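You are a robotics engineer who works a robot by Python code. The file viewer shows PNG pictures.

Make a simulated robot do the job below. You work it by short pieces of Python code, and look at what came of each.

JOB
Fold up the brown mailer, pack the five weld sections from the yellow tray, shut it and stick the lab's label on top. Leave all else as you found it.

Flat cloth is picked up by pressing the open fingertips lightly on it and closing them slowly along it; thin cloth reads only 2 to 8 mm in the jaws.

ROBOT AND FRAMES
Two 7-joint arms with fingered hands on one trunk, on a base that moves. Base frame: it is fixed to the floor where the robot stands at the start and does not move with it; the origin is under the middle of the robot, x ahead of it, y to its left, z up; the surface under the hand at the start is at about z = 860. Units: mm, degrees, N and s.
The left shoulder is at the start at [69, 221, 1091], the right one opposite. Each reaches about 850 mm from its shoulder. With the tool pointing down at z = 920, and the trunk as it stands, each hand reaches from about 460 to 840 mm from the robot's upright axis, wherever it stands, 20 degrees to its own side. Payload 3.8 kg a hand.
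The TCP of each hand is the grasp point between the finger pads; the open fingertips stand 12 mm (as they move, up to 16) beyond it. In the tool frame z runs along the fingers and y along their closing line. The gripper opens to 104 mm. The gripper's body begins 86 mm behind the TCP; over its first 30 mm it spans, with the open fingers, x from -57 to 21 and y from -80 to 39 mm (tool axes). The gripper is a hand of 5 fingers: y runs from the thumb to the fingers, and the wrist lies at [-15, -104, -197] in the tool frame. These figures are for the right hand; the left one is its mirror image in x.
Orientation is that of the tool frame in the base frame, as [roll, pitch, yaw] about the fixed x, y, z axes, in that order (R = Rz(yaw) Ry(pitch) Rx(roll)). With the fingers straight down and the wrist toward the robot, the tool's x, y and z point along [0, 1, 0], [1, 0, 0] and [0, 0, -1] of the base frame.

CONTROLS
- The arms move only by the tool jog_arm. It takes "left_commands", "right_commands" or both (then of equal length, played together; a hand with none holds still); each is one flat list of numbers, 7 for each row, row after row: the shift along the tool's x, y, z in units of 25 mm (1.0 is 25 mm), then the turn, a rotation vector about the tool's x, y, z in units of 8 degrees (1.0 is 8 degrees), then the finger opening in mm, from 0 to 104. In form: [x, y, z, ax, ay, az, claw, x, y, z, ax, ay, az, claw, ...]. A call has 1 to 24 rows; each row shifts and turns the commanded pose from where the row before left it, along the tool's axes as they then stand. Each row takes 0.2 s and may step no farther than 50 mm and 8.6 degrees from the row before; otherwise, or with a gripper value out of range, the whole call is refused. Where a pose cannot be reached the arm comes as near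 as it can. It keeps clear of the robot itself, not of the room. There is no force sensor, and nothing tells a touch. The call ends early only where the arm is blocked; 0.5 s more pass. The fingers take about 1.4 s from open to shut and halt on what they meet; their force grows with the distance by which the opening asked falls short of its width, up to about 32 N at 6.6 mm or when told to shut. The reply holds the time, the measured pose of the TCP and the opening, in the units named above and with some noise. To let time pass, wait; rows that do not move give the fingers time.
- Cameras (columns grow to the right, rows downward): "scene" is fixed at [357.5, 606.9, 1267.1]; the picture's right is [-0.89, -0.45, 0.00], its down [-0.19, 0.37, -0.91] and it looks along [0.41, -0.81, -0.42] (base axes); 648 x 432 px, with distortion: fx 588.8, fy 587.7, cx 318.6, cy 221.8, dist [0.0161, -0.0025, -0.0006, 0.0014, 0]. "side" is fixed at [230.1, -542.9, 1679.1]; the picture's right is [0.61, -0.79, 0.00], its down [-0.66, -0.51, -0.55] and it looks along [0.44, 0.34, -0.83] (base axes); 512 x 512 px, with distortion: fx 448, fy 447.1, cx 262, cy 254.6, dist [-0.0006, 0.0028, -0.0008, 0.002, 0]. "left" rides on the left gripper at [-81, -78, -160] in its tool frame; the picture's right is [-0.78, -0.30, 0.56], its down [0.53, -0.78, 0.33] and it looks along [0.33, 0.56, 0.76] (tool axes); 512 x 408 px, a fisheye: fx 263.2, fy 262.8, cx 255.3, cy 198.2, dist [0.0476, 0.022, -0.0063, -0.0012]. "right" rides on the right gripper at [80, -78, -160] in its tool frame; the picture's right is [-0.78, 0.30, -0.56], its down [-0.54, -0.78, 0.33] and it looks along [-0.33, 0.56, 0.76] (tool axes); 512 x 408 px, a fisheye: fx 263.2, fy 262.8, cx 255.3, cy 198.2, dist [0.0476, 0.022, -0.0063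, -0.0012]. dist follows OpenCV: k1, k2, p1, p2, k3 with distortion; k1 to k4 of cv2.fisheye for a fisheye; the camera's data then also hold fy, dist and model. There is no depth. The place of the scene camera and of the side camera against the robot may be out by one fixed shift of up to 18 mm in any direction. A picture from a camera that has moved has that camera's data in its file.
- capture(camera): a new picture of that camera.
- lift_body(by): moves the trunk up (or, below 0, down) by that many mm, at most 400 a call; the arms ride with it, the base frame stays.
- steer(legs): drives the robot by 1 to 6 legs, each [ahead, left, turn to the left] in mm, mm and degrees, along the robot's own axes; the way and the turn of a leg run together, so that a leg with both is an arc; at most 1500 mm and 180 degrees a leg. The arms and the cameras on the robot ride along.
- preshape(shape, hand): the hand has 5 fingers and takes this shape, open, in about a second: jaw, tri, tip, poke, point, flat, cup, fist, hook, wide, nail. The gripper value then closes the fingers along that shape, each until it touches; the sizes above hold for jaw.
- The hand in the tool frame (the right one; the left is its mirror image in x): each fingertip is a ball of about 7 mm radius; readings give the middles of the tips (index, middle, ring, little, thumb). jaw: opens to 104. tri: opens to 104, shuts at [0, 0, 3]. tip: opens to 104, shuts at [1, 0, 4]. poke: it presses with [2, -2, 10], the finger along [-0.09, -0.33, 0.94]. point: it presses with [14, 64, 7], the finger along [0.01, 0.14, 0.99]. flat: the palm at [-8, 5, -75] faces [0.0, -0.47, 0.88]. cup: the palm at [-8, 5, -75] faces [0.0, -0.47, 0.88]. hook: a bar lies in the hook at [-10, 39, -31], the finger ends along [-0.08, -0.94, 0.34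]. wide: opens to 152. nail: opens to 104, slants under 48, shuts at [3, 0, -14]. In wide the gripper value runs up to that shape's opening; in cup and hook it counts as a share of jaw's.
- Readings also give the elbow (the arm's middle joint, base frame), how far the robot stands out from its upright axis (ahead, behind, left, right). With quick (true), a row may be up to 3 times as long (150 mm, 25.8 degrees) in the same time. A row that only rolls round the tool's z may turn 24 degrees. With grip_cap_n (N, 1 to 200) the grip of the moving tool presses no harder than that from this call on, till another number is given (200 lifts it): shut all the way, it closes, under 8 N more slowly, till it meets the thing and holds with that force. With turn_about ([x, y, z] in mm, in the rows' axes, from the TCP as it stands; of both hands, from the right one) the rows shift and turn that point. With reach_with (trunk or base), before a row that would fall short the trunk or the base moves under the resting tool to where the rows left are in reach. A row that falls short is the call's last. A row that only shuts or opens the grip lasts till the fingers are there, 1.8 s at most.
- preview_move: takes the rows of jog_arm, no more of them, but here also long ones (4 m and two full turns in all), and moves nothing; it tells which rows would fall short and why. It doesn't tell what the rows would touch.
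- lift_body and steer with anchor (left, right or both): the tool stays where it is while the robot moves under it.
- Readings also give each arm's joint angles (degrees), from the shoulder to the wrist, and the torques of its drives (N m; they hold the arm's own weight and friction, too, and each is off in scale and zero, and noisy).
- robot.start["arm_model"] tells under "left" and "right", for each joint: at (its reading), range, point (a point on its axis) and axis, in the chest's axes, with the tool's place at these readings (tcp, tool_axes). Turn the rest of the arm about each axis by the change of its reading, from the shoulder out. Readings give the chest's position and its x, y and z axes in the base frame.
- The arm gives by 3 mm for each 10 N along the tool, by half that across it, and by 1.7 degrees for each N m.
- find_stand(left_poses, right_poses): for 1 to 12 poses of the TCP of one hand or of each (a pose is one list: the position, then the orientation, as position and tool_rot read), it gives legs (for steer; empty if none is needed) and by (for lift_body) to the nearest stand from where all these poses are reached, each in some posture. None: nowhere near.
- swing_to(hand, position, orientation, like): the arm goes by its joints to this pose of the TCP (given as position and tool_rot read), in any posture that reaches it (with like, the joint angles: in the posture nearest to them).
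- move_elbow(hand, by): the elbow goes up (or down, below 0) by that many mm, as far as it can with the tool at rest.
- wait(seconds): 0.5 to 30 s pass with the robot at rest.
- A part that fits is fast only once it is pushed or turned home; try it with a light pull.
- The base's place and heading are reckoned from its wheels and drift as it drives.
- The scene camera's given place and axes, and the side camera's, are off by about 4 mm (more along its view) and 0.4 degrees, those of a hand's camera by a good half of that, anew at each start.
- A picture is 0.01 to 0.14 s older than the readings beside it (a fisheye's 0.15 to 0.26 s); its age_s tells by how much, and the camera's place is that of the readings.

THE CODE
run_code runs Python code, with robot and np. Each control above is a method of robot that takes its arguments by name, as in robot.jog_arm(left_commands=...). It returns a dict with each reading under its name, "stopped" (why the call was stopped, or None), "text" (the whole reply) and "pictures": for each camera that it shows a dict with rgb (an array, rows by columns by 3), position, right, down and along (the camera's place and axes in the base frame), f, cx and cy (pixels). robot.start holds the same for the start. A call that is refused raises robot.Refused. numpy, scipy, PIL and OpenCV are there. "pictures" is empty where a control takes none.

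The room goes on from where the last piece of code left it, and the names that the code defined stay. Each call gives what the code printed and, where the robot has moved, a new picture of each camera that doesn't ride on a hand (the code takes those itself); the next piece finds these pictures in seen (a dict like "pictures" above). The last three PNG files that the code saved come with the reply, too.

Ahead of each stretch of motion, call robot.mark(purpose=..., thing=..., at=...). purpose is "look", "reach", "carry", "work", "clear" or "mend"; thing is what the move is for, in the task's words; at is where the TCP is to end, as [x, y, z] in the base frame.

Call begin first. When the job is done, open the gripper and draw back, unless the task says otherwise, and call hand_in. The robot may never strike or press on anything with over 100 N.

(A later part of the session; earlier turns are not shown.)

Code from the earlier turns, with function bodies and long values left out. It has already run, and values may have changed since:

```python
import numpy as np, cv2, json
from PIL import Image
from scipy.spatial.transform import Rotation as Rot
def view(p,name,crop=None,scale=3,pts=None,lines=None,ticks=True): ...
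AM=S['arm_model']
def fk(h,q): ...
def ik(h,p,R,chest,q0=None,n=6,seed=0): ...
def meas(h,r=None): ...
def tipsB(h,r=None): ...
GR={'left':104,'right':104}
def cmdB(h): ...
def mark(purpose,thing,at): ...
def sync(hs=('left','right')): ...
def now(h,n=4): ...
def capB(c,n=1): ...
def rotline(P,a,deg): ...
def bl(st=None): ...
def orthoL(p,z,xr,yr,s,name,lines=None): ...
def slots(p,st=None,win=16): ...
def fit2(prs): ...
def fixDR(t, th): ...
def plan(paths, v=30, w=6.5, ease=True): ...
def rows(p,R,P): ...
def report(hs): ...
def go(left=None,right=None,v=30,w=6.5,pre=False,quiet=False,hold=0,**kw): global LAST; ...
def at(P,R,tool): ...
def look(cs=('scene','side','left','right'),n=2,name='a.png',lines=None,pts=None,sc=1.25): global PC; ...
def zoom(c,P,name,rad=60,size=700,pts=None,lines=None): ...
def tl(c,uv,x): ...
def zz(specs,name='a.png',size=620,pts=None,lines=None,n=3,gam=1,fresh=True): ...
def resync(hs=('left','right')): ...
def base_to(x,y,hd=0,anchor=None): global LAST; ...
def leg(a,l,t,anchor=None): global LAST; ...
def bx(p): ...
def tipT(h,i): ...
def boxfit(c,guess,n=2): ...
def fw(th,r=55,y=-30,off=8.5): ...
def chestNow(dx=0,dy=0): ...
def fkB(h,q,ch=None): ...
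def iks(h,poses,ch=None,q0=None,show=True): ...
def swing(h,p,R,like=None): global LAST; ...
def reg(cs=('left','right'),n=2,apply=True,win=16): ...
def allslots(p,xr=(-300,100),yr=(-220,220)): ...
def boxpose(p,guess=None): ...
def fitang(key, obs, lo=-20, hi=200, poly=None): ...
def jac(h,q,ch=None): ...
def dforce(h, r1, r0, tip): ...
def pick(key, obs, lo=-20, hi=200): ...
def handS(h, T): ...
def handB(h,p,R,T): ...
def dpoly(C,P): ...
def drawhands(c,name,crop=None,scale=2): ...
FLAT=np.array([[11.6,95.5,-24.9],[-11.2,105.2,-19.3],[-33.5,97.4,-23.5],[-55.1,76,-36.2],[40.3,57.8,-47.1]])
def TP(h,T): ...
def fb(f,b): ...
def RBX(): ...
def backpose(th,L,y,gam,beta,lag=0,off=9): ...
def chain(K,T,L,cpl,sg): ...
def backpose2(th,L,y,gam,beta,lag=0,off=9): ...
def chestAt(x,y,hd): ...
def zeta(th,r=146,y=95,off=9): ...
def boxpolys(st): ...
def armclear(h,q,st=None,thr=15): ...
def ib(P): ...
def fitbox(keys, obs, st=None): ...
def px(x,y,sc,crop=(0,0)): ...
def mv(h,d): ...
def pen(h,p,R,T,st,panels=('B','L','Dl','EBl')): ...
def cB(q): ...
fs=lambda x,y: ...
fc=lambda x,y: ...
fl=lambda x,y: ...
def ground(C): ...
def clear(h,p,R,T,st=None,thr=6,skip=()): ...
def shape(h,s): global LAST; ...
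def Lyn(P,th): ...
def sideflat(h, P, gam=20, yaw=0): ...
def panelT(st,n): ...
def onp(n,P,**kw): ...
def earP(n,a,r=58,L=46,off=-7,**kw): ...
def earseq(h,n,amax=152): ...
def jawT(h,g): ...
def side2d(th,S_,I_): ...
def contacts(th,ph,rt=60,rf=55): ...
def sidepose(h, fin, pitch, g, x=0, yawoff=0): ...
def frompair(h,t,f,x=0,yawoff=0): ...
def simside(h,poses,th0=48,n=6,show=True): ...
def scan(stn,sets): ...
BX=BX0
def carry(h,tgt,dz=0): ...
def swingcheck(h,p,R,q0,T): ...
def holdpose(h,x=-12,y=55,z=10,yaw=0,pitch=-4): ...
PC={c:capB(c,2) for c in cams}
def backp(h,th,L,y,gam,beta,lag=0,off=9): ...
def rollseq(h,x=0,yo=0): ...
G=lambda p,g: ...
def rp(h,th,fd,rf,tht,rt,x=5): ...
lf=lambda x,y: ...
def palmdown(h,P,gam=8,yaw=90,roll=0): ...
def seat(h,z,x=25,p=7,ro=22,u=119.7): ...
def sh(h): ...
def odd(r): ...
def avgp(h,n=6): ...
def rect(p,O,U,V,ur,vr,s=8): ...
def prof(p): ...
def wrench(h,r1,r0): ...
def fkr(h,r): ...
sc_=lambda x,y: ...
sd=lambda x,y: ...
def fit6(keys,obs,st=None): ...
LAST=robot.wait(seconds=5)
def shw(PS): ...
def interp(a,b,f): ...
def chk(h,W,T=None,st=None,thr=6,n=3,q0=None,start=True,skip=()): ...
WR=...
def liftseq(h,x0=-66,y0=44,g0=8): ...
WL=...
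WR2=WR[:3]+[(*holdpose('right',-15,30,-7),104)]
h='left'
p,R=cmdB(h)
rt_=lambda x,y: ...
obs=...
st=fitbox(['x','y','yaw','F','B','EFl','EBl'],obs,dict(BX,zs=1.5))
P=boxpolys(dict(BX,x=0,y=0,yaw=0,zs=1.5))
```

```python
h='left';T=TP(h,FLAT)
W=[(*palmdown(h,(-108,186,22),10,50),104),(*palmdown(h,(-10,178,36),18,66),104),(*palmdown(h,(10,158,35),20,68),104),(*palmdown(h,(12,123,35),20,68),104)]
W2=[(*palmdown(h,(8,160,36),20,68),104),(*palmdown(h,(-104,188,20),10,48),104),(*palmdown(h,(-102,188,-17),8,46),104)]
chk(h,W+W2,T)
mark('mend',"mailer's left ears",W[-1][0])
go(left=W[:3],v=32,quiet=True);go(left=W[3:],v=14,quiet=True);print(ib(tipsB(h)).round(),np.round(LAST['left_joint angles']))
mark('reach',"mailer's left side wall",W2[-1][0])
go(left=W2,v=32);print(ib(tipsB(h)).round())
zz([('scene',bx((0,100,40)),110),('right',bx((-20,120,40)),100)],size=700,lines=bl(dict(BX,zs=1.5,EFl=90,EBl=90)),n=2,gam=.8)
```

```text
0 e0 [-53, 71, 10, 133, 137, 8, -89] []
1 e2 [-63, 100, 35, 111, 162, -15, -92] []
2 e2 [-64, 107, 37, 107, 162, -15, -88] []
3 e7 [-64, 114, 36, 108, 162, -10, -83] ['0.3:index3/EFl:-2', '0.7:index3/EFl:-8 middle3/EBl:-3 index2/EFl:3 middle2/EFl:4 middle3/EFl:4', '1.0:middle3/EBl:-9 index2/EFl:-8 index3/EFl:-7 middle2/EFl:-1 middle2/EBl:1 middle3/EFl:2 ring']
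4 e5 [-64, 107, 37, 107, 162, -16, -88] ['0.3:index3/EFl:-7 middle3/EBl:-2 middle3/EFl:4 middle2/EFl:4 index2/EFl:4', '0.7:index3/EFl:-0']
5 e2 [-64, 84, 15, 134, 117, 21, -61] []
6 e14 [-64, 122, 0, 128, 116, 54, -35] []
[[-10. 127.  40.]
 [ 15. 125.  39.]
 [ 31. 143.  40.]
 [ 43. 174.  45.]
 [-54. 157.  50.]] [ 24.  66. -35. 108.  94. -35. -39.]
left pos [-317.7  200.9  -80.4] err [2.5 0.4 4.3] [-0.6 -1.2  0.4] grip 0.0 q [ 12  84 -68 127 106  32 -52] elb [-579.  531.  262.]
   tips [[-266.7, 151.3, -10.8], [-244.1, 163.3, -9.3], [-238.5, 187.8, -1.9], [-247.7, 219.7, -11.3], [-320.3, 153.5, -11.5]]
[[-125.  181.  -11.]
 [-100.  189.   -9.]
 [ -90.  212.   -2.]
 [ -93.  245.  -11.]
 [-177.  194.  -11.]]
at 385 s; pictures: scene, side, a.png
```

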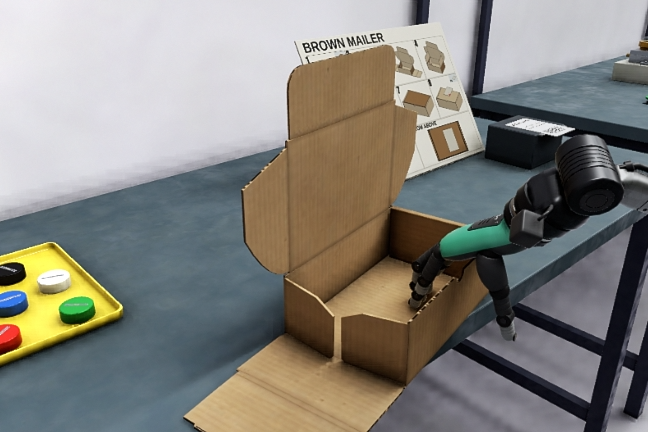

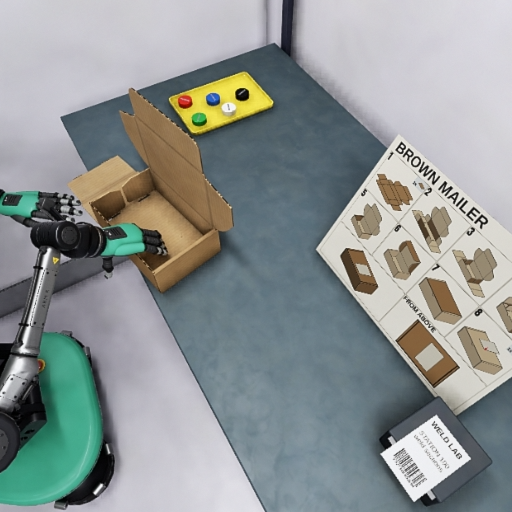

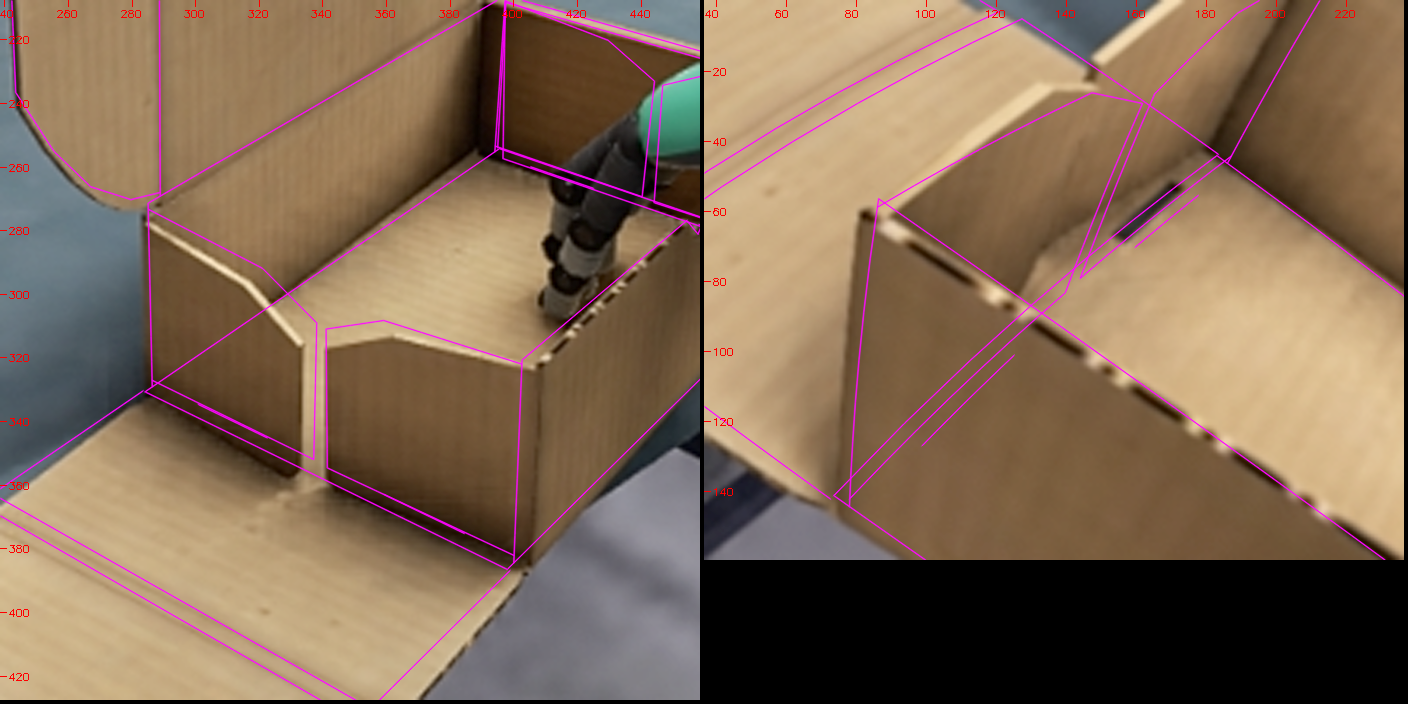

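```python
for c_ in('scene','side','left','right'): PC[c_]=capB(c_,4)
print(boxpose(PC['side']),boxpose(PC['right']))
view(G(PC['scene'],.8),'a.png',(170,180,520,432),3.2)
view(G(PC['side'],.8),'b.png',(50,120,240,320),5.2)
view(G(PC['left'],.6),'c.png',(90,0,340,230),4)
```

```text
None None
at 387 s; pictures: a.png, b.png, c.png
```

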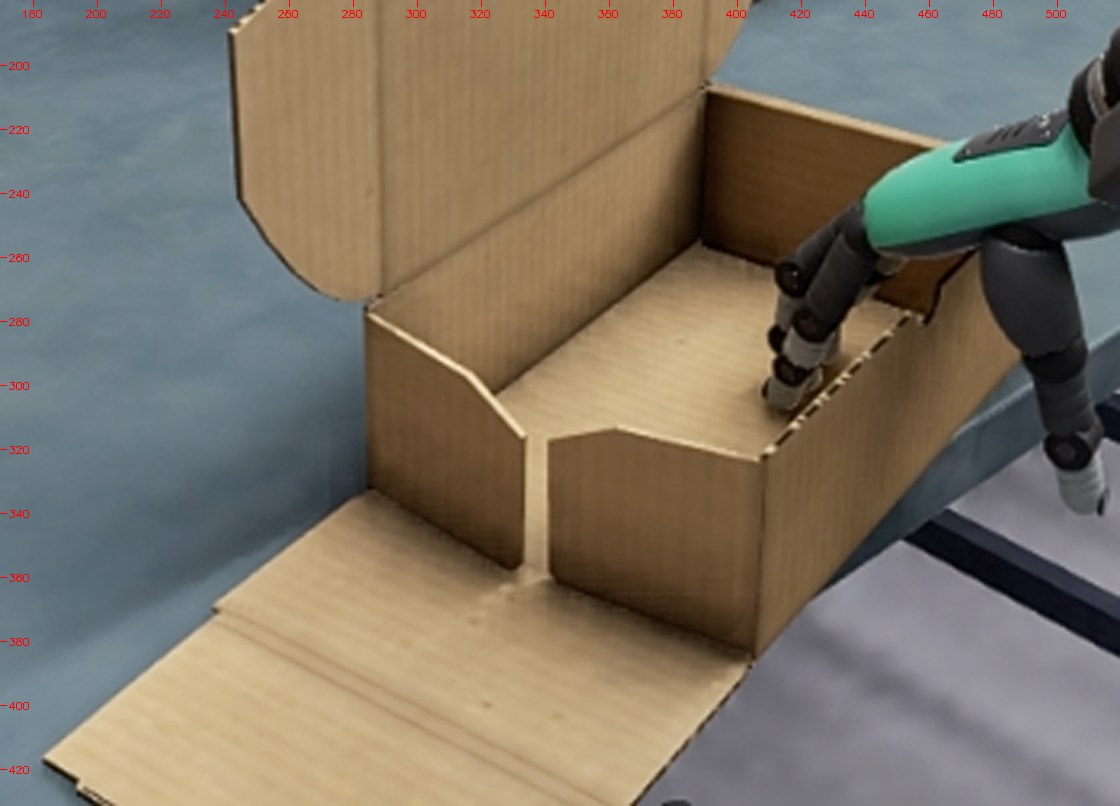

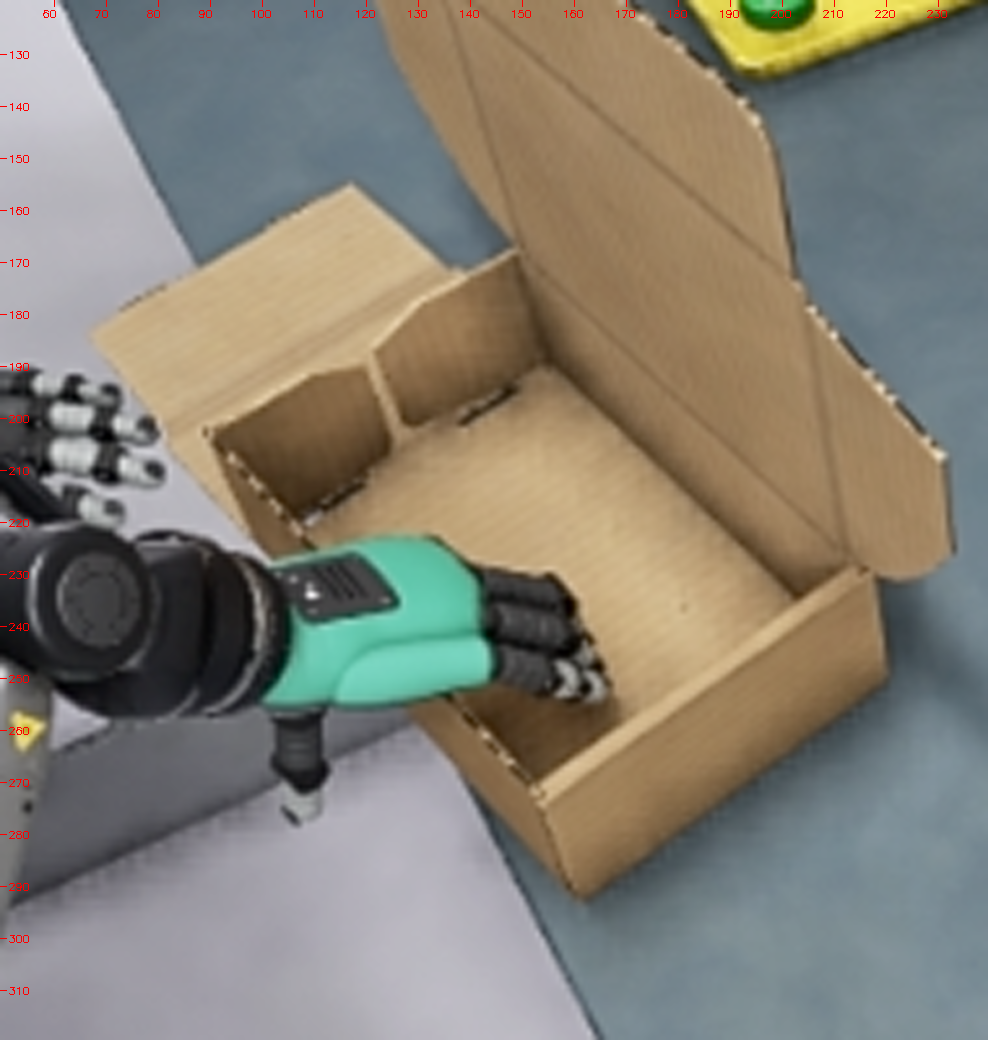

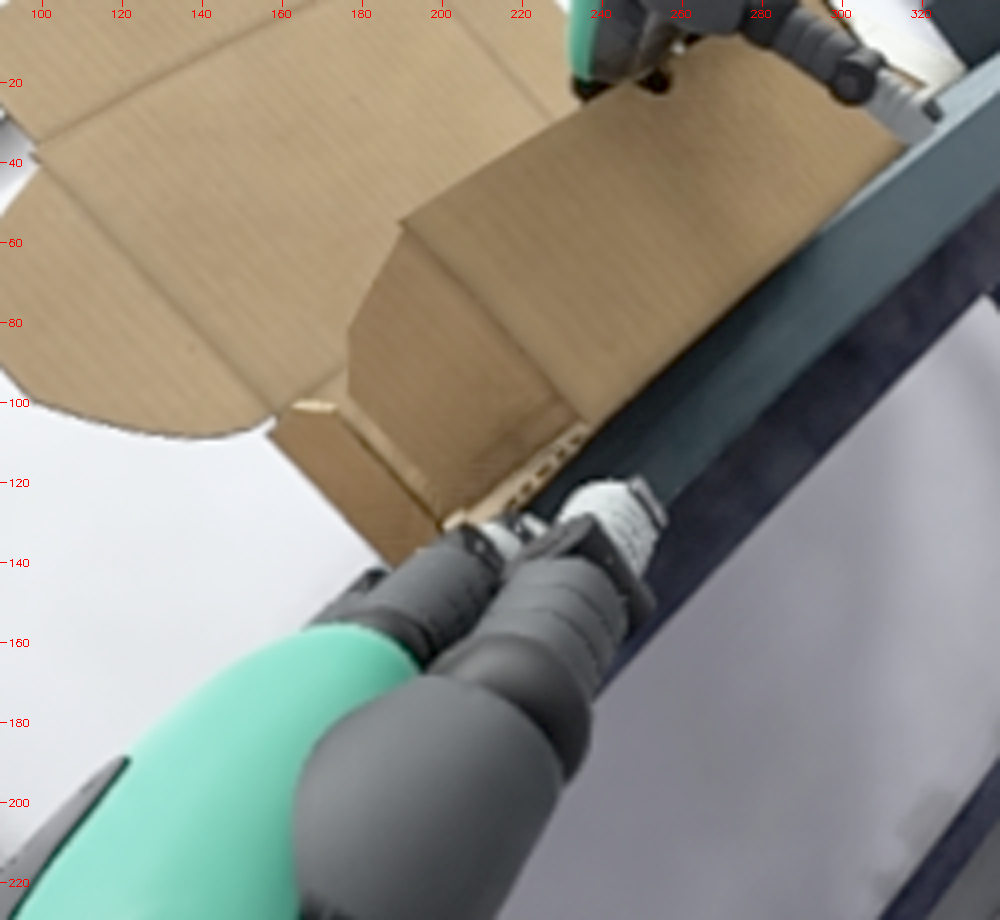

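```python
import inspect
a=lambda x,y:px(x,y,3.2,(170,180));b=lambda x,y:px(x,y,5.2,(50,120))
obs=[('scene',a(764,460),'F',5),('scene',a(755,658),'F',6),('scene',a(707,87),'B',1),('scene',a(368,312),'B',2),('scene',a(618,430),'EFl',3),('scene',a(549,441),'EFl',2),('scene',a(550,578),'EFl',1),('scene',a(525,438),'EBl',2),('scene',a(520,568),'EBl',1),('scene',a(213,608),'Ol',2),('scene',a(43,760),'Il',2),
('side',b(88,338),'Il',1),('side',b(350,183),'Il',2),('side',b(888,678),'Or',3),('side',b(583,900),'Or',0),('side',b(212,433),'F',5),('side',b(848,555),'B',1)]
try:
    st=fitbox(['x','y','yaw','F','B','EFl','EBl','Ol'],obs)
except Exception as e: print(e)
print({k:np.round(v,0).tolist() for k,v in boxpolys(dict(BX,x=0,y=0,yaw=0)).items()})
look(lines=bl(st) if 'st' in dir() else None)
```

```text
{'x': -109.3, 'y': 0.7, 'yaw': 14.4, 'F': 90.0, 'B': 90.0, 'EFl': 83.0, 'EBl': 80.5, 'Ol': -0.0} res [ 0.2 -1.2 -1.4  0.1 -0.5 -0.3  0.3 -1.5 -1.  -1.4 -0.2 -0.9 -1.   0.1
 -0.1 -0.8  1.2  2.3  1.8 -0.6  0.4  0.9 -1.2 -1.2 -1.   0.  -1.2 -0.7
 -1.4 -0.4 -1.5 -0.8  1.8  1.4]
{'base': [[-78.0, -123.0, 3.0], [-78.0, 123.0, 3.0], [78.0, 123.0, 3.0], [78.0, -123.0, 3.0], [-78.0, -123.0, 3.0]], 'F': [[-77.0, -119.0, 1.0], [-75.0, -119.0, 79.0], [-75.0, -10.0, 79.0], [-75.0, 0.0, 69.0], [-75.0, 10.0, 79.0], [-75.0, 119.0, 79.0], [-77.0, 119.0, 1.0]], 'B': [[77.0, -119.0, 1.0], [76.0, -119.0, 80.0], [76.0, 119.0, 80.0], [77.0, 119.0, 1.0]], 'L': [[76.0, -112.0, 80.0], [72.0, -112.0, 233.0], [72.0, 112.0, 233.0], [76.0, 112.0, 80.0]], 'T': [[72.0, -107.0, 233.0], [70.0, -107.0, 291.0], [69.0, -103.0, 302.0], [69.0, -92.0, 306.0], [69.0, 92.0, 306.0], [69.0, 103.0, 302.0], [70.0, 107.0, 291.0], [72.0, 107.0, 233.0]], 's1l': [[26.0, 117.0, 3.0], [58.0, 117.0, 3.0]], 's2l': [[-26.0, 117.0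, 3.0], [-58.0, 117.0, 3.0]], 'EFl': [[-78.0, 118.0, 4.0], [-7.0, 142.0, 3.0], [-5.0, 142.0, 60.0], [-27.0, 135.0, 73.0], [-76.0, 118.0, 78.0]], 'EBl': [[78.0, 118.0, 4.0], [4.0, 128.0, 4.0], [3.0, 128.0, 61.0], [26.0, 125.0, 73.0], [77.0, 118.0, 78.0]], 'Dl': [[76.0, 112.0, 82.0], [76.0, 128.0, 86.0], [75.0, 148.0, 100.0], [75.0, 165.0, 121.0], [74.0, 181.0, 149.0], [72.0, 181.0, 202.0], [72.0, 112.0, 226.0]], 'Ol': [[-80.0, 123.0, 3.0], [-80.0, 200.0, 3.0], [80.0, 200.0, 3.0], [80.0, 123.0, 3.0]], 'Il': [[-76.0, 206.0, 3.0], [-72.0, 284.0, 3.0], [72.0, 284.0, 3.0], [76.0, 206.0, 3.0], [-76.0, 206.0, 3.0]], 's1r': [[26.0, -117.0, 3.0], [58.0, -117.0, 3.0]], 's2r': [[-26.0, -117.0, 3.0], [-58.0, -117.0, 3.0]], 'EFr': [[-78.0, -118.0, 4.0], [-3.0, -118.0, 3.0], [-2.0, -118.0, 60.0], [-25.0, -118.0, 73.0], [-77.0, -118.0, 78.0]], 'EBr': [[78.0, -118.0, 4.0], [3.0, -118.0, 4.0], [2.0, -118.0, 61.0], [26.0, -118.0, 73.0], [78.0, -118.0, 78.0]], 'Dr': [[76.0, -112.0, 82.0], [76.0, -128.0, 86.0], [75.0, -148.0, 100.0], [75.0, -165.0, 121.0], [74.0, -181.0, 149.0], [72.0, -181.0, 202.0], [72.0, -112.0, 226.0]], 'Or': [[-80.0, -122.0, 2.0], [-80.0, -122.0, 78.0], [80.0, -122.0, 78.0], [80.0, -122.0, 2.0]], 'Ir': [[-76.0, -118.0, 78.0], [-72.0, -118.0, 1.0], [72.0, -118.0, 1.0], [76.0, -118.0, 78.0], [-76.0, -118.0, 78.0]]}
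at 389 s; pictures: a.png
```

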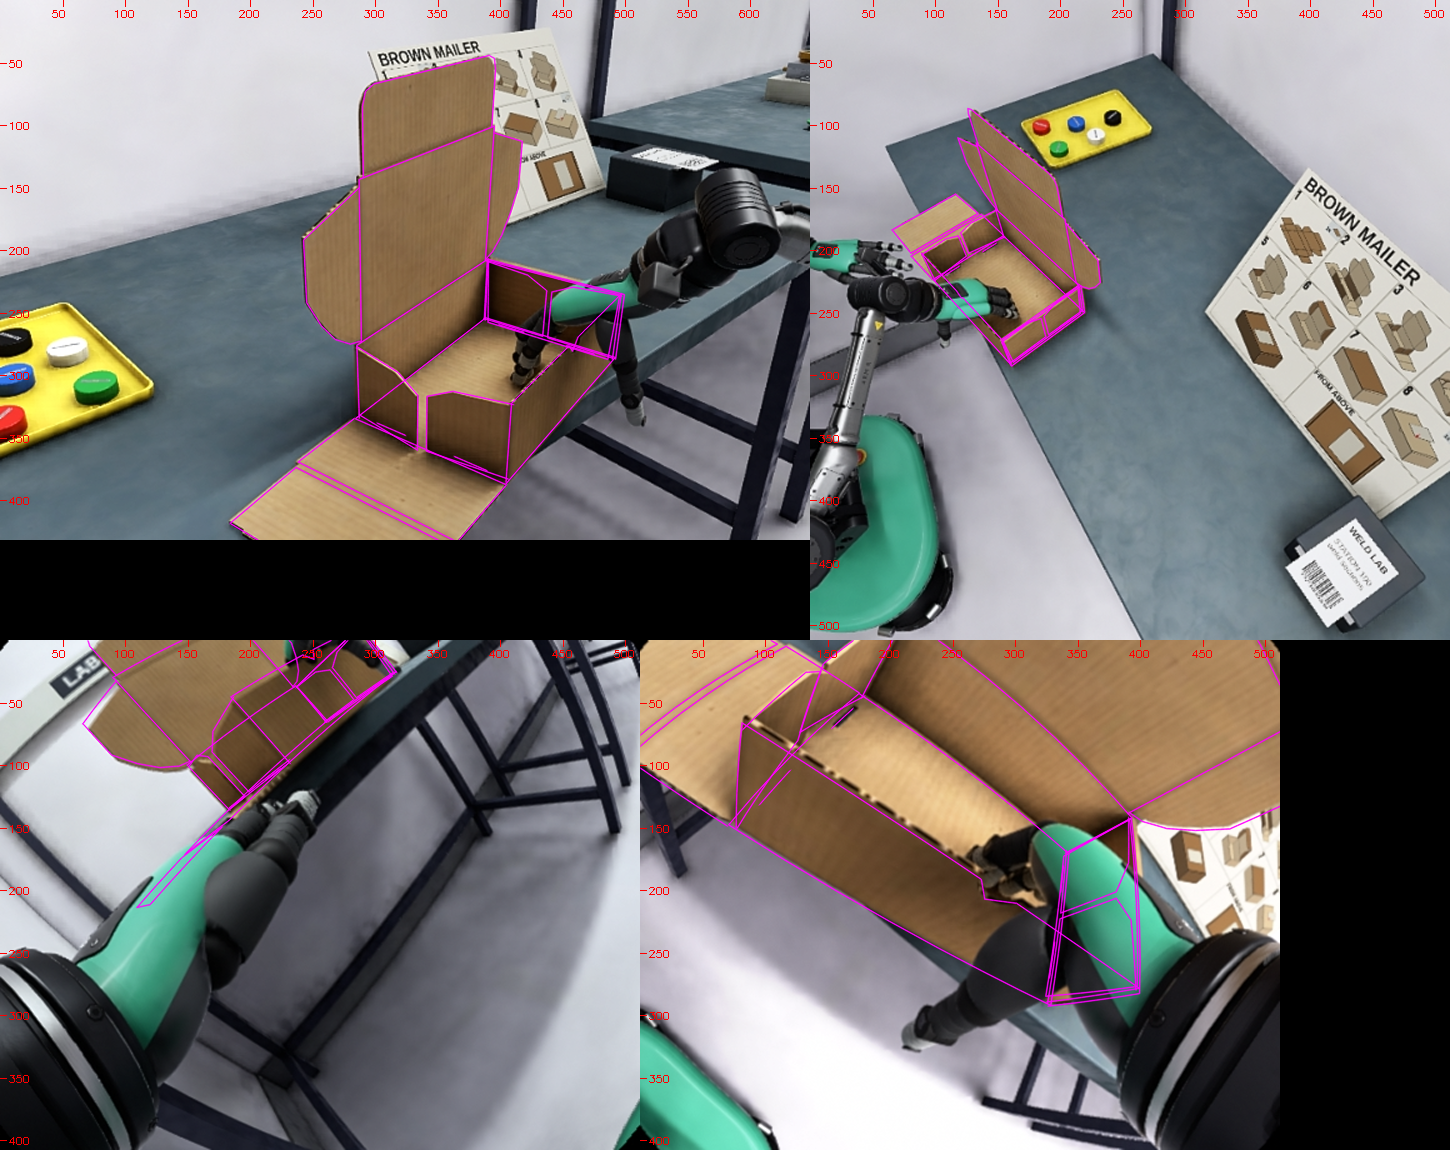

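```python
BX.update(st);BX['Ol']=0
report(['left','right'])
print('tips box',ib(tipsB('left')).round(1)); print('right tips box',ib(tipsB('right')).round(1))
print('cmd TCP box',ib(cmdB('left')[0]).round(1))
# table edge in box coords
for y in (100,150,200,250,300):
    P=np.array([-178-0.04*y,y,0]);print(ib(P).round(1))
print(TP('left',FLAT))
print(AM['left']['range'])
ls=liftseq('left',-66,44,8)
for p,R in ls:
    T=p+TP('left',FLAT)@R.T
    print(ib(T).round().tolist())
iks('left',ls);print();iks('left',ls,q0=[-39,12,11,128,70,-34,-62])
print(LAST['text'])
```

```text
left pos [-317.7  200.9  -80.4] err [2.5 0.4 4.3] [-0.6 -1.2  0.4] grip 0.0 q [ 12  84 -68 127 106  32 -52] elb [-579.  531.  262.]
   tips [[-266.7, 151.3, -10.8], [-244.1, 163.3, -9.3], [-238.5, 187.8, -1.9], [-247.7, 219.7, -11.3], [-320.3, 153.5, -11.5]]
right pos [-177.8  -38.2   12.8] err [ 4.1  1.4 11.7] [ 0.7 -4.3 -0.2] grip 96.5 q [ 45  26 -52 107  24 -80  39] elb [-483. -316.  122.]
   tips [[-121.9, -20.8, 10.2], [-118.6, -37.3, 10.3], [-112.7, -53.6, 13.3], [-113.9, -67.7, 32.0], [-235.2, -50.1, 10.4]]
tips box [[-115.   185.   -10.8]
 [ -90.1  191.    -9.3]
 [ -78.6  213.4   -1.9]
 [ -79.6  246.5  -11.3]
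 [-166.4  200.5  -11.5]]
right tips box [[ -17.6  -17.7   10.2]
 [ -18.4  -34.5   10.3]
 [ -16.8  -51.7   13.3]
 [ -21.4  -65.1   32. ]
 [-134.6  -17.8   10.4]]
cmd TCP box [-154.6  245.9  -84.7]
[-45.7 114.3   0. ]
[-35.2 163.2   0. ]
[-24.7 212.1   0. ]
[-14.2 261.    0. ]
[ -3.7 310.    0. ]
[[-11.6  95.5 -24.9]
 [ 11.2 105.2 -19.3]
 [ 33.5  97.4 -23.5]
 [ 55.1  76.  -36.2]
 [-40.3  57.8 -47.1]]
[[-66.0, 170.0], [-23.0, 147.0], [-147.0, 147.0], [2.0, 144.0], [-164.0, 164.0], [-115.0, 115.0], [-172.0, 172.0]]
[[-90.0, 177.0, -17.0], [-66.0, 186.0, -17.0], [-57.0, 208.0, -17.0], [-60.0, 241.0, -16.0], [-141.0, 187.0, -16.0]]
[[-88.0, 178.0, 9.0], [-64.0, 186.0, 8.0], [-54.0, 208.0, 9.0], [-57.0, 241.0, 10.0], [-139.0, 189.0, 12.0]]
[[-81.0, 175.0, 32.0], [-56.0, 179.0, 31.0], [-43.0, 200.0, 32.0], [-40.0, 232.0, 36.0], [-130.0, 193.0, 40.0]]
[[-73.0, 163.0, 55.0], [-48.0, 162.0, 52.0], [-31.0, 179.0, 54.0], [-21.0, 210.0, 60.0], [-117.0, 190.0, 66.0]]
[[-69.0, 149.0, 65.0], [-44.0, 144.0, 61.0], [-24.0, 158.0, 64.0], [-9.0, 186.0, 71.0], [-107.0, 183.0, 78.0]]
[[-66.0, 137.0, 68.0], [-42.0, 130.0, 65.0], [-22.0, 143.0, 67.0], [-4.0, 170.0, 75.0], [-102.0, 173.0, 82.0]]
   0.0 [ 15  80 -67 126 120  33 -63] elb [-575.  527.  243.]
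   0.0 [ 17  85 -66 132 129  30 -68] elb [-576.  533.  270.]
   0.0 [ 20  92 -58 132 154  14 -87] elb [-579.  538.  309.]
   0.0 [ 26  91 -50 127  90 -14 -22] elb [-574.  537.  308.]
   0.0 [ 31  83 -46 120 106 -31 -41] elb [-557.  531.  279.]
   0.0 [ 34  78 -45 116 105 -39 -43] elb [-543.  524.  260.]

   0.0 [-33   8  10 126  60 -35 -54] elb [-779.  305.   77.]
   0.0 [-32   8  12 132  54 -42 -47] elb [-775.  307.   75.]
   0.0 [-24  16  15 132  57 -58 -40] elb [-729.  346.   64.]
   0.0 [-10  25  15 127  64 -72 -40] elb [-658.  381.   61.]
   0.0 [  1  30  10 120  70 -80 -44] elb [-603.  397.   68.]
   0.0 [  7  31   6 116  71 -83 -45] elb [-578.  398.   72.]
t: 384.4
left_position: [449.1, 285.8, 779.6]
left_tool_rot: [149.8, -0.2, 32.9]
left_grip_width: 0.0
left_shape: flat
left_fingertips: [[-11.8, 95.6, -24.9], [10.9, 106.6, -20.2], [34.3, 102.2, -31.2], [55.3, 75.3, -35.9], [-40.3, 56.0, -47.3]]
left_joint angles: [12.2, 83.8, -67.5, 127.1, 106.4, 31.5, -51.7]
left_joint torques: [2.16, 8.44, 2.55, 3.08, 0.22, -0.45, 0.15]
left_elbow: [335.0, 690.6, 1122.1]
right_position: [486.1, 11.3, 872.8]
right_tool_rot: [179.6, 0.2, 79.1]
right_grip_width: 96.5
right_shape: jaw
right_fingertips: [[5.7, 58.3, 3.0], [-11.1, 58.2, 2.9], [-28.3, 60.7, 0.0], [-41.9, 56.8, -18.7], [0.1, -58.6, 2.0]]
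right_joint angles: [45.4, 25.5, -51.7, 107.0, 24.2, -80.4, 39.2]
right_joint torques: [-0.85, 3.65, -2.69, -2.24, 2.53, -3.58, -0.13]
right_elbow: [97.0, -127.6, 981.7]
left joints allow a turn about the tool's z of: [20.0, -160.0]
trunk travel left (down, up): [-256.0, 200.0]
robot x, y, heading: [51.0, 268.3, -27.9]
stands out: [586.0, 392.0, 577.0, 398.0]
chest position: [46.1, 270.3, 1183.9]
chest axes: [[0.8797, -0.4639, -0.1046], [0.4664, 0.8846, -0.0002], [0.0926, -0.0486, 0.9945]]
at 389 s; pictures: none, as the robot has not moved
```

```python
def swc(h,qa,qb,T,thr=15):
    Ps=[];bad=[]
    for f in np.linspace(0,1,17):
        q=np.array(qa)+(np.array(qb)-qa)*f;a,A,pts=fkB(h,q);Ps.append(ib(a+T[1]@A.T));s=clear(h,a,A,T,None,thr)+' '+armclear(h,q,None,thr)
        if s.strip(): bad.append('%.2f:%s'%(f,s[:70]))
    print(np.array(Ps).round().astype(int).tolist(),bad)
T=TP('left',FLAT)
for xb in (-125,-150):
    pa=palmdown('left',(xb,188,-17),8,46)
    e,qa=ik('left',*pa,chestNow(),np.array(LAST['left_joint angles']),n=1)
    for like in([-39,12,11,128,70,-34,-62],[-41,28,5,128,69,-21,-51],[-30,45,-15,128,85,-8,-50]):
        pb=palmdown('left',(-115,186,-17),8,44)
        e2,qb=ik('left',*pb,chestNow(),np.array(like,float),n=1)
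        print(xb,e,qa.round(),e2,qb.round());swc('left',qa,qb,T)
# null-space curve
p,R=palmdown('left',(-120,188,-17),8,46)
for q0 in ([12,84,-68,127,106,32,-52],[-39,12,11,128,70,-34,-62]):
    e,q=ik('left',p,R,chestNow(),np.array(q0,float),n=1)
    for sgn in(1,-1):
        qq=q.copy();o=[];prev=None
        for k in range(60):
            J=np.zeros((6,7));a0,b0,_=fk('left',qq)
            for j in range(7):
                d=qq.copy();d[j]+=.01;a1,b1,_=fk('left',d);J[:,j]=np.r_[a1-a0,Rot.from_matrix(b1@b0.T).as_rotvec()*200]/.01
            n=np.linalg.svd(J)[2][-1]
            if prev is None:n*=sgn*np.sign(n[1])
            elif n@prev<0:n=-n
            prev=n;e,qq=ik('left',p,R,chestNow(),qq+n*5,n=1)
            if k%6==0:o.append(qq.round().astype(int).tolist())
        print(o)
```

```text
-125 0.00012204404029883327 [  9.  82. -70. 131. 112.  39. -61.] 7.943165380993372e-05 [-43.   6.   8. 131.  64. -31. -61.]
[[-125, 188, -17], [-142, 147, -2], [-157, 113, 16], [-169, 86, 35], [-177, 64, 55], [-182, 49, 73], [-183, 39, 89], [-180, 33, 102], [-174, 33, 110], [-165, 37, 113], [-155, 45, 111], [-143, 57, 104], [-132, 74, 90], [-122, 95, 71], [-114, 121, 46], [-112, 151, 16], [-115, 186, -17]] []
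-125 0.00012204404029883327 [  9.  82. -70. 131. 112.  39. -61.] 0.00016163587564642357 [-45.  18.   4. 131.  59. -21. -49.]
[[-125, 188, -17], [-140, 153, -3], [-153, 124, 12], [-164, 100, 28], [-172, 81, 44], [-178, 67, 59], [-180, 57, 72], [-179, 51, 82], [-175, 50, 89], [-168, 52, 91], [-160, 59, 89], [-150, 69, 83], [-140, 83, 72], [-130, 101, 56], [-122, 125, 35], [-117, 153, 11], [-115, 186, -17]] []
-125 0.00012204404029883327 [  9.  82. -70. 131. 112.  39. -61.] 0.0004867213616290546 [-45.  21.   3. 131.  57. -18. -44.]
[[-125, 188, -17], [-139, 155, -3], [-152, 126, 12], [-163, 103, 27], [-171, 85, 43], [-177, 71, 57], [-179, 62, 69], [-178, 56, 78], [-175, 55, 84], [-169, 57, 87], [-162, 62, 85], [-152, 72, 78], [-143, 86, 68], [-133, 103, 52], [-124, 126, 33], [-118, 153, 9], [-115, 186, -17]] []
-150 0.0001179667656231069 [  7.  82. -72. 134. 110.  42. -62.] 7.943165380993372e-05 [-43.   6.   8. 131.  64. -31. -61.]
[[-150, 188, -17], [-165, 148, -1], [-177, 114, 17], [-187, 87, 37], [-193, 65, 57], [-196, 50, 76], [-195, 39, 92], [-191, 34, 104], [-183, 33, 113], [-173, 37, 116], [-161, 44, 114], [-148, 56, 106], [-135, 73, 92], [-124, 94, 72], [-116, 120, 47], [-112, 151, 17], [-115, 186, -17]] []
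-150 0.0001179667656231069 [  7.  82. -72. 134. 110.  42. -62.] 0.00016163587564642357 [-45.  18.   4. 131.  59. -21. -49.]
[[-150, 188, -17], [-163, 154, -2], [-174, 124, 14], [-183, 100, 31], [-189, 82, 47], [-192, 67, 62], [-193, 57, 75], [-190, 52, 85], [-185, 50, 92], [-177, 52, 94], [-167, 58, 92], [-156, 68, 85], [-145, 82, 74], [-134, 101, 57], [-124, 124, 36], [-118, 152, 11], [-115, 186, -17]] []
-150 0.0001179667656231069 [  7.  82. -72. 134. 110.  42. -62.] 0.0004867213616290546 [-45.  21.   3. 131.  57. -18. -44.]
[[-150, 188, -17], [-162, 155, -2], [-173, 127, 13], [-182, 104, 30], [-188, 86, 45], [-192, 72, 60], [-192, 62, 72], [-190, 57, 82], [-185, 55, 88], [-178, 56, 90], [-169, 62, 88], [-158, 71, 81], [-147, 85, 70], [-136, 102, 54], [-126, 125, 34], [-119, 153, 10], [-115, 186, -17]] []
[[13, 82, -74, 131, 113, 38, -61], [34, 83, -95, 131, 113, 41, -59], [55, 82, -117, 131, 113, 43, -58], [75, 79, -138, 131, 114, 46, -55], [81, 78, -145, 131, 114, 48, -54], [81, 78, -145, 131, 114, 48, -54], [81, 78, -145, 131, 114, 48, -54], [81, 78, -145, 131, 114, 48, -54], [81, 78, -145, 131, 114, 48, -54], [81, 78, -145, 131, 114, 48, -54]]
[[6, 82, -67, 131, 113, 37, -61], [-14, 80, -45, 131, 112, 34, -63], [-33, 74, -24, 131, 113, 28, -68], [-43, 60, -10, 131, 118, 17, -83], [-45, 51, -5, 131, 135, 10, -104], [-46, 47, -3, 131, 154, 7, -126], [-46, 46, -3, 131, 162, 7, -135], [-46, 46, -3, 131, 162, 7, -135], [-46, 46, -3, 131, 162, 7, -135], [-46, 46, -3, 131, 162, 7, -135]]
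[[-44, 12, 8, 131, 67, -28, -61], [-46, 28, 3, 131, 59, -15, -42], [-46, 36, 1, 131, 42, -9, -20], [-46, 40, -1, 131, 22, -7, 2], [-46, 43, -2, 131, 2, -7, 24], [-46, 46, -3, 131, -18, -7, 46], [-46, 49, -4, 131, -38, -9, 68], [-44, 56, -8, 131, -56, -13, 90], [-38, 69, -18, 131, -66, -24, 108], [-21, 78, -37, 131, -68, -32, 115]]
[[-43, 5, 10, 131, 68, -34, -65], [-38, -15, 17, 131, 65, -51, -76], [-36, -21, 20, 131, 63, -56, -80], [-36, -21, 20, 131, 63, -56, -80], [-36, -21, 20, 131, 63, -56, -80], [-36, -21, 20, 131, 63, -56, -80], [-36, -21, 20, 131, 63, -56, -80], [-36, -21, 20, 131, 63, -56, -80], [-36, -21, 20, 131, 63, -56, -80], [-36, -21, 20, 131, 63, -56, -80]]
at 389 s; pictures: none, as the robot has not moved
```

```python
p0,R0_=cmdB('left')
pa=(p0+RBX()@np.array([-32,0,0]),R0_)
mark('mend','left side wall of the mailer',pa[0])
go(left=[(*pa,GR['left'])],v=16)
LAST=robot.move_elbow(hand='left',by=-110);report(['left','right'])
print(ib(tipsB('left')).round(1))
```

```text
left pos [-350.1  194.8  -83. ] err [1.1 2.3 1.7] [-0.3 -0.4  0.5] grip 0.0 q [  9  85 -70 130 106  35 -54] elb [-580.  532.  264.]
   tips [[-298.1, 145.0, -14.4], [-275.5, 157.0, -13.1], [-272.6, 180.4, -14.8], [-279.3, 213.4, -14.8], [-350.5, 147.2, -14.6]]
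left pos [-350.2  193.4  -83.1] err [1.  0.9 1.6] [-0.4 -0.4  0.3] grip 0.0 q [-47  53  -2 130 123   5 -91] elb [-726.  489.  192.]
   tips [[-298.3, 143.4, -14.5], [-275.6, 155.4, -13.2], [-272.6, 178.8, -15.0], [-279.2, 211.8, -15.0], [-350.7, 145.9, -14.6]]
right pos [-178.3  -37.9   16.2] err [ 3.7  1.8 15.1] [ 0.9 -4.4  0. ] grip 97.3 q [ 45  26 -52 107  24 -80  39] elb [-482. -319.  125.]
   tips [[-122.4, -20.2, 13.7], [-118.8, -36.3, 12.8], [-113.1, -53.0, 16.7], [-114.2, -67.2, 35.4], [-235.6, -49.9, 13.7]]
[[-147.6  185.3  -14.5]
 [-122.6  191.2  -13.2]
 [-113.9  213.2  -15. ]
 [-112.1  246.7  -15. ]
 [-197.7  200.7  -14.6]]
at 392 s; pictures: scene, side
```

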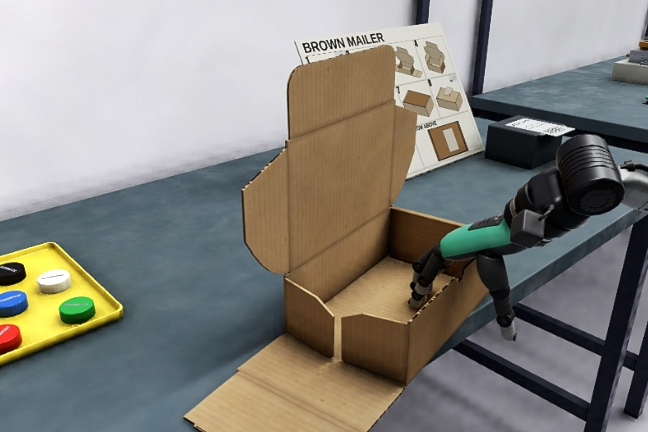

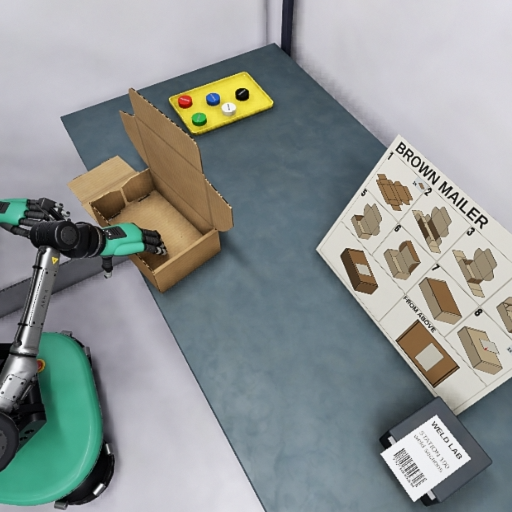

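```python
def liftseq2(h,x0=-58,y0=44,g0=8):
    s=1 if h=='left' else -1;o=[]
    for th,x,yw,gam,r,off in((0,x0,y0,g0,63,-19),(14,x0+1,y0+1,g0+2,63,-7),(35,x0+6,y0+10,16,63,-7),(60,x0+11,max(66,y0+16),21,63,-7),(78,x0+14,76,24,63,-7),(90,x0+16,80,25,63,-7)):
        o.append(palmdown(h,onp('O'+h[0],(x,s*(123+r),off),**{'O'+h[0]:th}),gam,yw))
    return o
ls=liftseq2('left',-59,44,8);g=GR['left']
W=[(*palmdown('left',(-105,186,-20),8,44),g)]+[(*x,g) for x in ls]
sts=[dict(BX,Ol=a) for a in(0,0,14,35,60,78,90)]
T=TP('left',FLAT)
for w,s_ in zip(W,sts): print(ib(w[0]+T@w[1].T).round().astype(int).tolist(),clear('left',w[0],w[1],T,s_,6))
def dls(h,W,q0=None,n=6):
    W=[(*cmdB(h),0)]+list(W);q=np.array(LAST[h+'_joint angles'] if q0 is None else q0,float)
    for i in range(len(W)-1):
        for f in np.linspace(0,1,n+1)[1:]:
            p,R=interp(W[i],W[i+1],f);e,q=ik(h,p,R,chestNow(),q,n=1)
        print(i,round(e,1),q.round().astype(int).tolist())
dls('left',W)
go(left=W,v=15,pre=True)
```

```text
[[-129, 177, -20], [-105, 186, -20], [-96, 208, -20], [-99, 241, -19], [-180, 187, -19]] 
[[-83, 177, -19], [-59, 186, -19], [-50, 208, -19], [-53, 241, -18], [-134, 187, -18]] little1/Il:5 little2/Il:5 ring2/Il:6
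[[-82, 178, 9], [-58, 186, 8], [-48, 208, 9], [-51, 241, 10], [-133, 189, 12]] index3/Ol:-2 middle2/Ol:-1 middle2/Il:-1 middle3/Ol:-0 middle3/Il:1 ring2/Il:4 ring3/Il:5 ring1/Il:5
[[-78, 175, 32], [-53, 179, 31], [-40, 200, 32], [-37, 232, 36], [-127, 193, 40]] index3/Ol:-4 middle3/Ol:-0 index2/Ol:3 middle2/Ol:4 middle2/Il:4 middle3/Il:5
[[-73, 163, 55], [-48, 162, 52], [-31, 179, 54], [-21, 210, 60], [-117, 190, 66]] index3/Ol:-1 middle3/Ol:0
[[-70, 149, 65], [-45, 144, 61], [-25, 158, 64], [-10, 186, 71], [-108, 183, 78]] middle3/Ol:-0 index3/Ol:4
[[-67, 138, 68], [-43, 131, 64], [-23, 144, 67], [-5, 171, 75], [-103, 174, 82]] middle3/EFl:-0 middle3/Ol:-0
0 0.0 [-40, 56, -11, 129, 128, 15, -93]
1 0.0 [-29, 61, -16, 124, 136, 15, -94]
2 0.0 [-30, 71, -13, 130, 143, 19, -92]
3 0.8 [-64, 87, 27, 132, 162, 12, -97]
4 0.0 [-25, 105, -5, 127, 162, -1, -86]
5 0.0 [-34, 111, 8, 120, 161, -13, -84]
6 0.0 [-39, 114, 14, 116, 161, -18, -84]
15 rows; every row is in reach
left fingertips at the last pose, as now bent (base frame): [[520.0, 168.0, 931.0], [543.0, 158.0, 929.0], [564.0, 168.0, 931.0], [586.0, 192.0, 938.0], [490.0, 209.0, 945.0]]
at 394 s; pictures: scene, side
```

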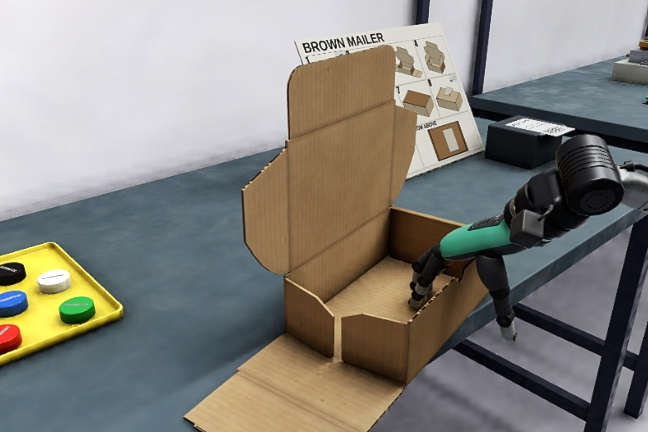

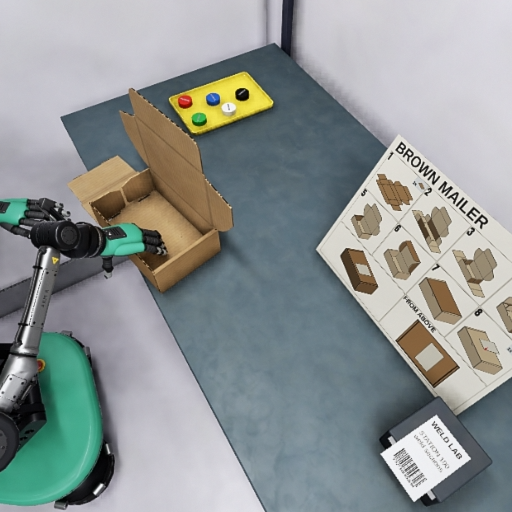

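```python
pb=palmdown('left',(-112,186,-20),8,44);qa=np.array(LAST['left_joint angles'])
for like in([-43,15,6,129,62,-24,-52],[-44,28,3,129,55,-13,-40],[-44,35,3,129,75,-8,-60]):
    e2,qb=ik('left',*pb,chestNow(),np.array(like,float),n=1);print(e2,qb.round());swc('left',qa,qb,T,20)
    dls('left',W[1:],qb) if False else None
e2,qb=ik('left',*pb,chestNow(),np.array([-43,22,6,129,62,-19,-48.]),n=1)
q=qb
for w in W[1:]:
    e,q=ik('left',w[0],w[1],chestNow(),q,n=1);print(round(e,1),q.round())
```

```text
2.263139080883328e-05 [-44.  16.   5. 130.  62. -23. -54.]
[[-123, 191, -14], [-123, 188, -8], [-123, 186, -2], [-123, 184, 2], [-123, 182, 6], [-123, 180, 8], [-123, 179, 10], [-123, 178, 11], [-123, 177, 11], [-122, 177, 10], [-121, 176, 8], [-120, 177, 5], [-119, 178, 2], [-118, 179, -3], [-116, 181, -8], [-114, 183, -14], [-112, 186, -20]] ['0.81:ring3/Ol:20 ', '0.88:ring3/Ol:20 ']
4.287080851391403e-05 [-44.  25.   2. 130.  54. -15. -39.]
[[-123, 191, -14], [-123, 189, -9], [-124, 186, -5], [-124, 184, -1], [-124, 183, 1], [-125, 181, 3], [-125, 180, 4], [-125, 178, 5], [-125, 178, 5], [-124, 177, 3], [-124, 177, 2], [-122, 177, -1], [-121, 178, -3], [-119, 179, -7], [-117, 181, -11], [-115, 183, -15], [-112, 186, -20]] []
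0.0003595391367540279 [-44.  19.   4. 130.  60. -20. -49.]
[[-123, 191, -14], [-123, 188, -8], [-123, 186, -3], [-123, 184, 1], [-124, 182, 4], [-124, 180, 6], [-124, 179, 8], [-124, 178, 8], [-124, 177, 8], [-123, 177, 7], [-122, 177, 6], [-121, 177, 3], [-120, 178, 0], [-118, 179, -4], [-116, 181, -9], [-114, 183, -14], [-112, 186, -20]] []
0.0 [-33.  20.   5. 124.  58. -25. -44.]
0.0 [-33.  20.   8. 130.  53. -33. -36.]
0.0 [-27.  29.  13. 132.  59. -48. -33.]
0.0 [-14.  39.  11. 127.  70. -60. -36.]
0.0 [ -2.  43.   5. 120.  77. -69. -41.]
0.0 [  5.  43.   1. 116.  79. -72. -42.]
at 394 s; pictures: none, as the robot has not moved
```

```python
mark('reach','left side wall of the mailer',ls[0][0])
swing('left',*pb,like=[-44,19,4,130,60,-20,-49])
print(ib(tipsB('left')).round(1))
zt=ib(tipsB('left'))[:4,2]
if zt.max()<-15 and LAST['left_joint angles'][5]<0:
    go(left=[(*ls[0],GR['left'])],v=18)
    print(ib(tipsB('left')).round(1))
look(lines=bl())
```

```text
swing None
left pos [-342.1  184.1  -86.9] err [-0.5 -0.1  0.8] [-0.2 -0.   0. ] grip 0.0 q [-44  20   4 130  60 -20 -49] elb [-807.  364.  123.]
   tips [[-285.6, 138.7, -18.7], [-264.0, 152.6, -17.6], [-263.1, 176.2, -19.3], [-272.5, 208.5, -19.2], [-338.0, 136.6, -18.5]]
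[[-136.4  177.5  -18.7]
 [-112.1  185.6  -17.6]
 [-105.3  208.3  -19.3]
 [-106.4  241.9  -19.2]
 [-187.7  188.5  -18.5]]
left pos [-291.3  196.1  -87.1] err [-1.  -1.3 -0.4] [-0.2 -0.1  0.1] grip 0.0 q [-34  20   5 125  58 -26 -44] elb [-761.  361.   92.]
   tips [[-234.7, 150.7, -19.0], [-213.2, 164.6, -17.8], [-212.3, 188.2, -19.5], [-221.8, 220.5, -19.3], [-287.1, 148.5, -18.8]]
[[ -84.2  176.5  -19. ]
 [ -59.9  184.6  -17.8]
 [ -53.2  207.3  -19.5]
 [ -54.3  240.9  -19.3]
 [-135.5  187.4  -18.8]]
at 398 s; pictures: scene, side, a.png
```

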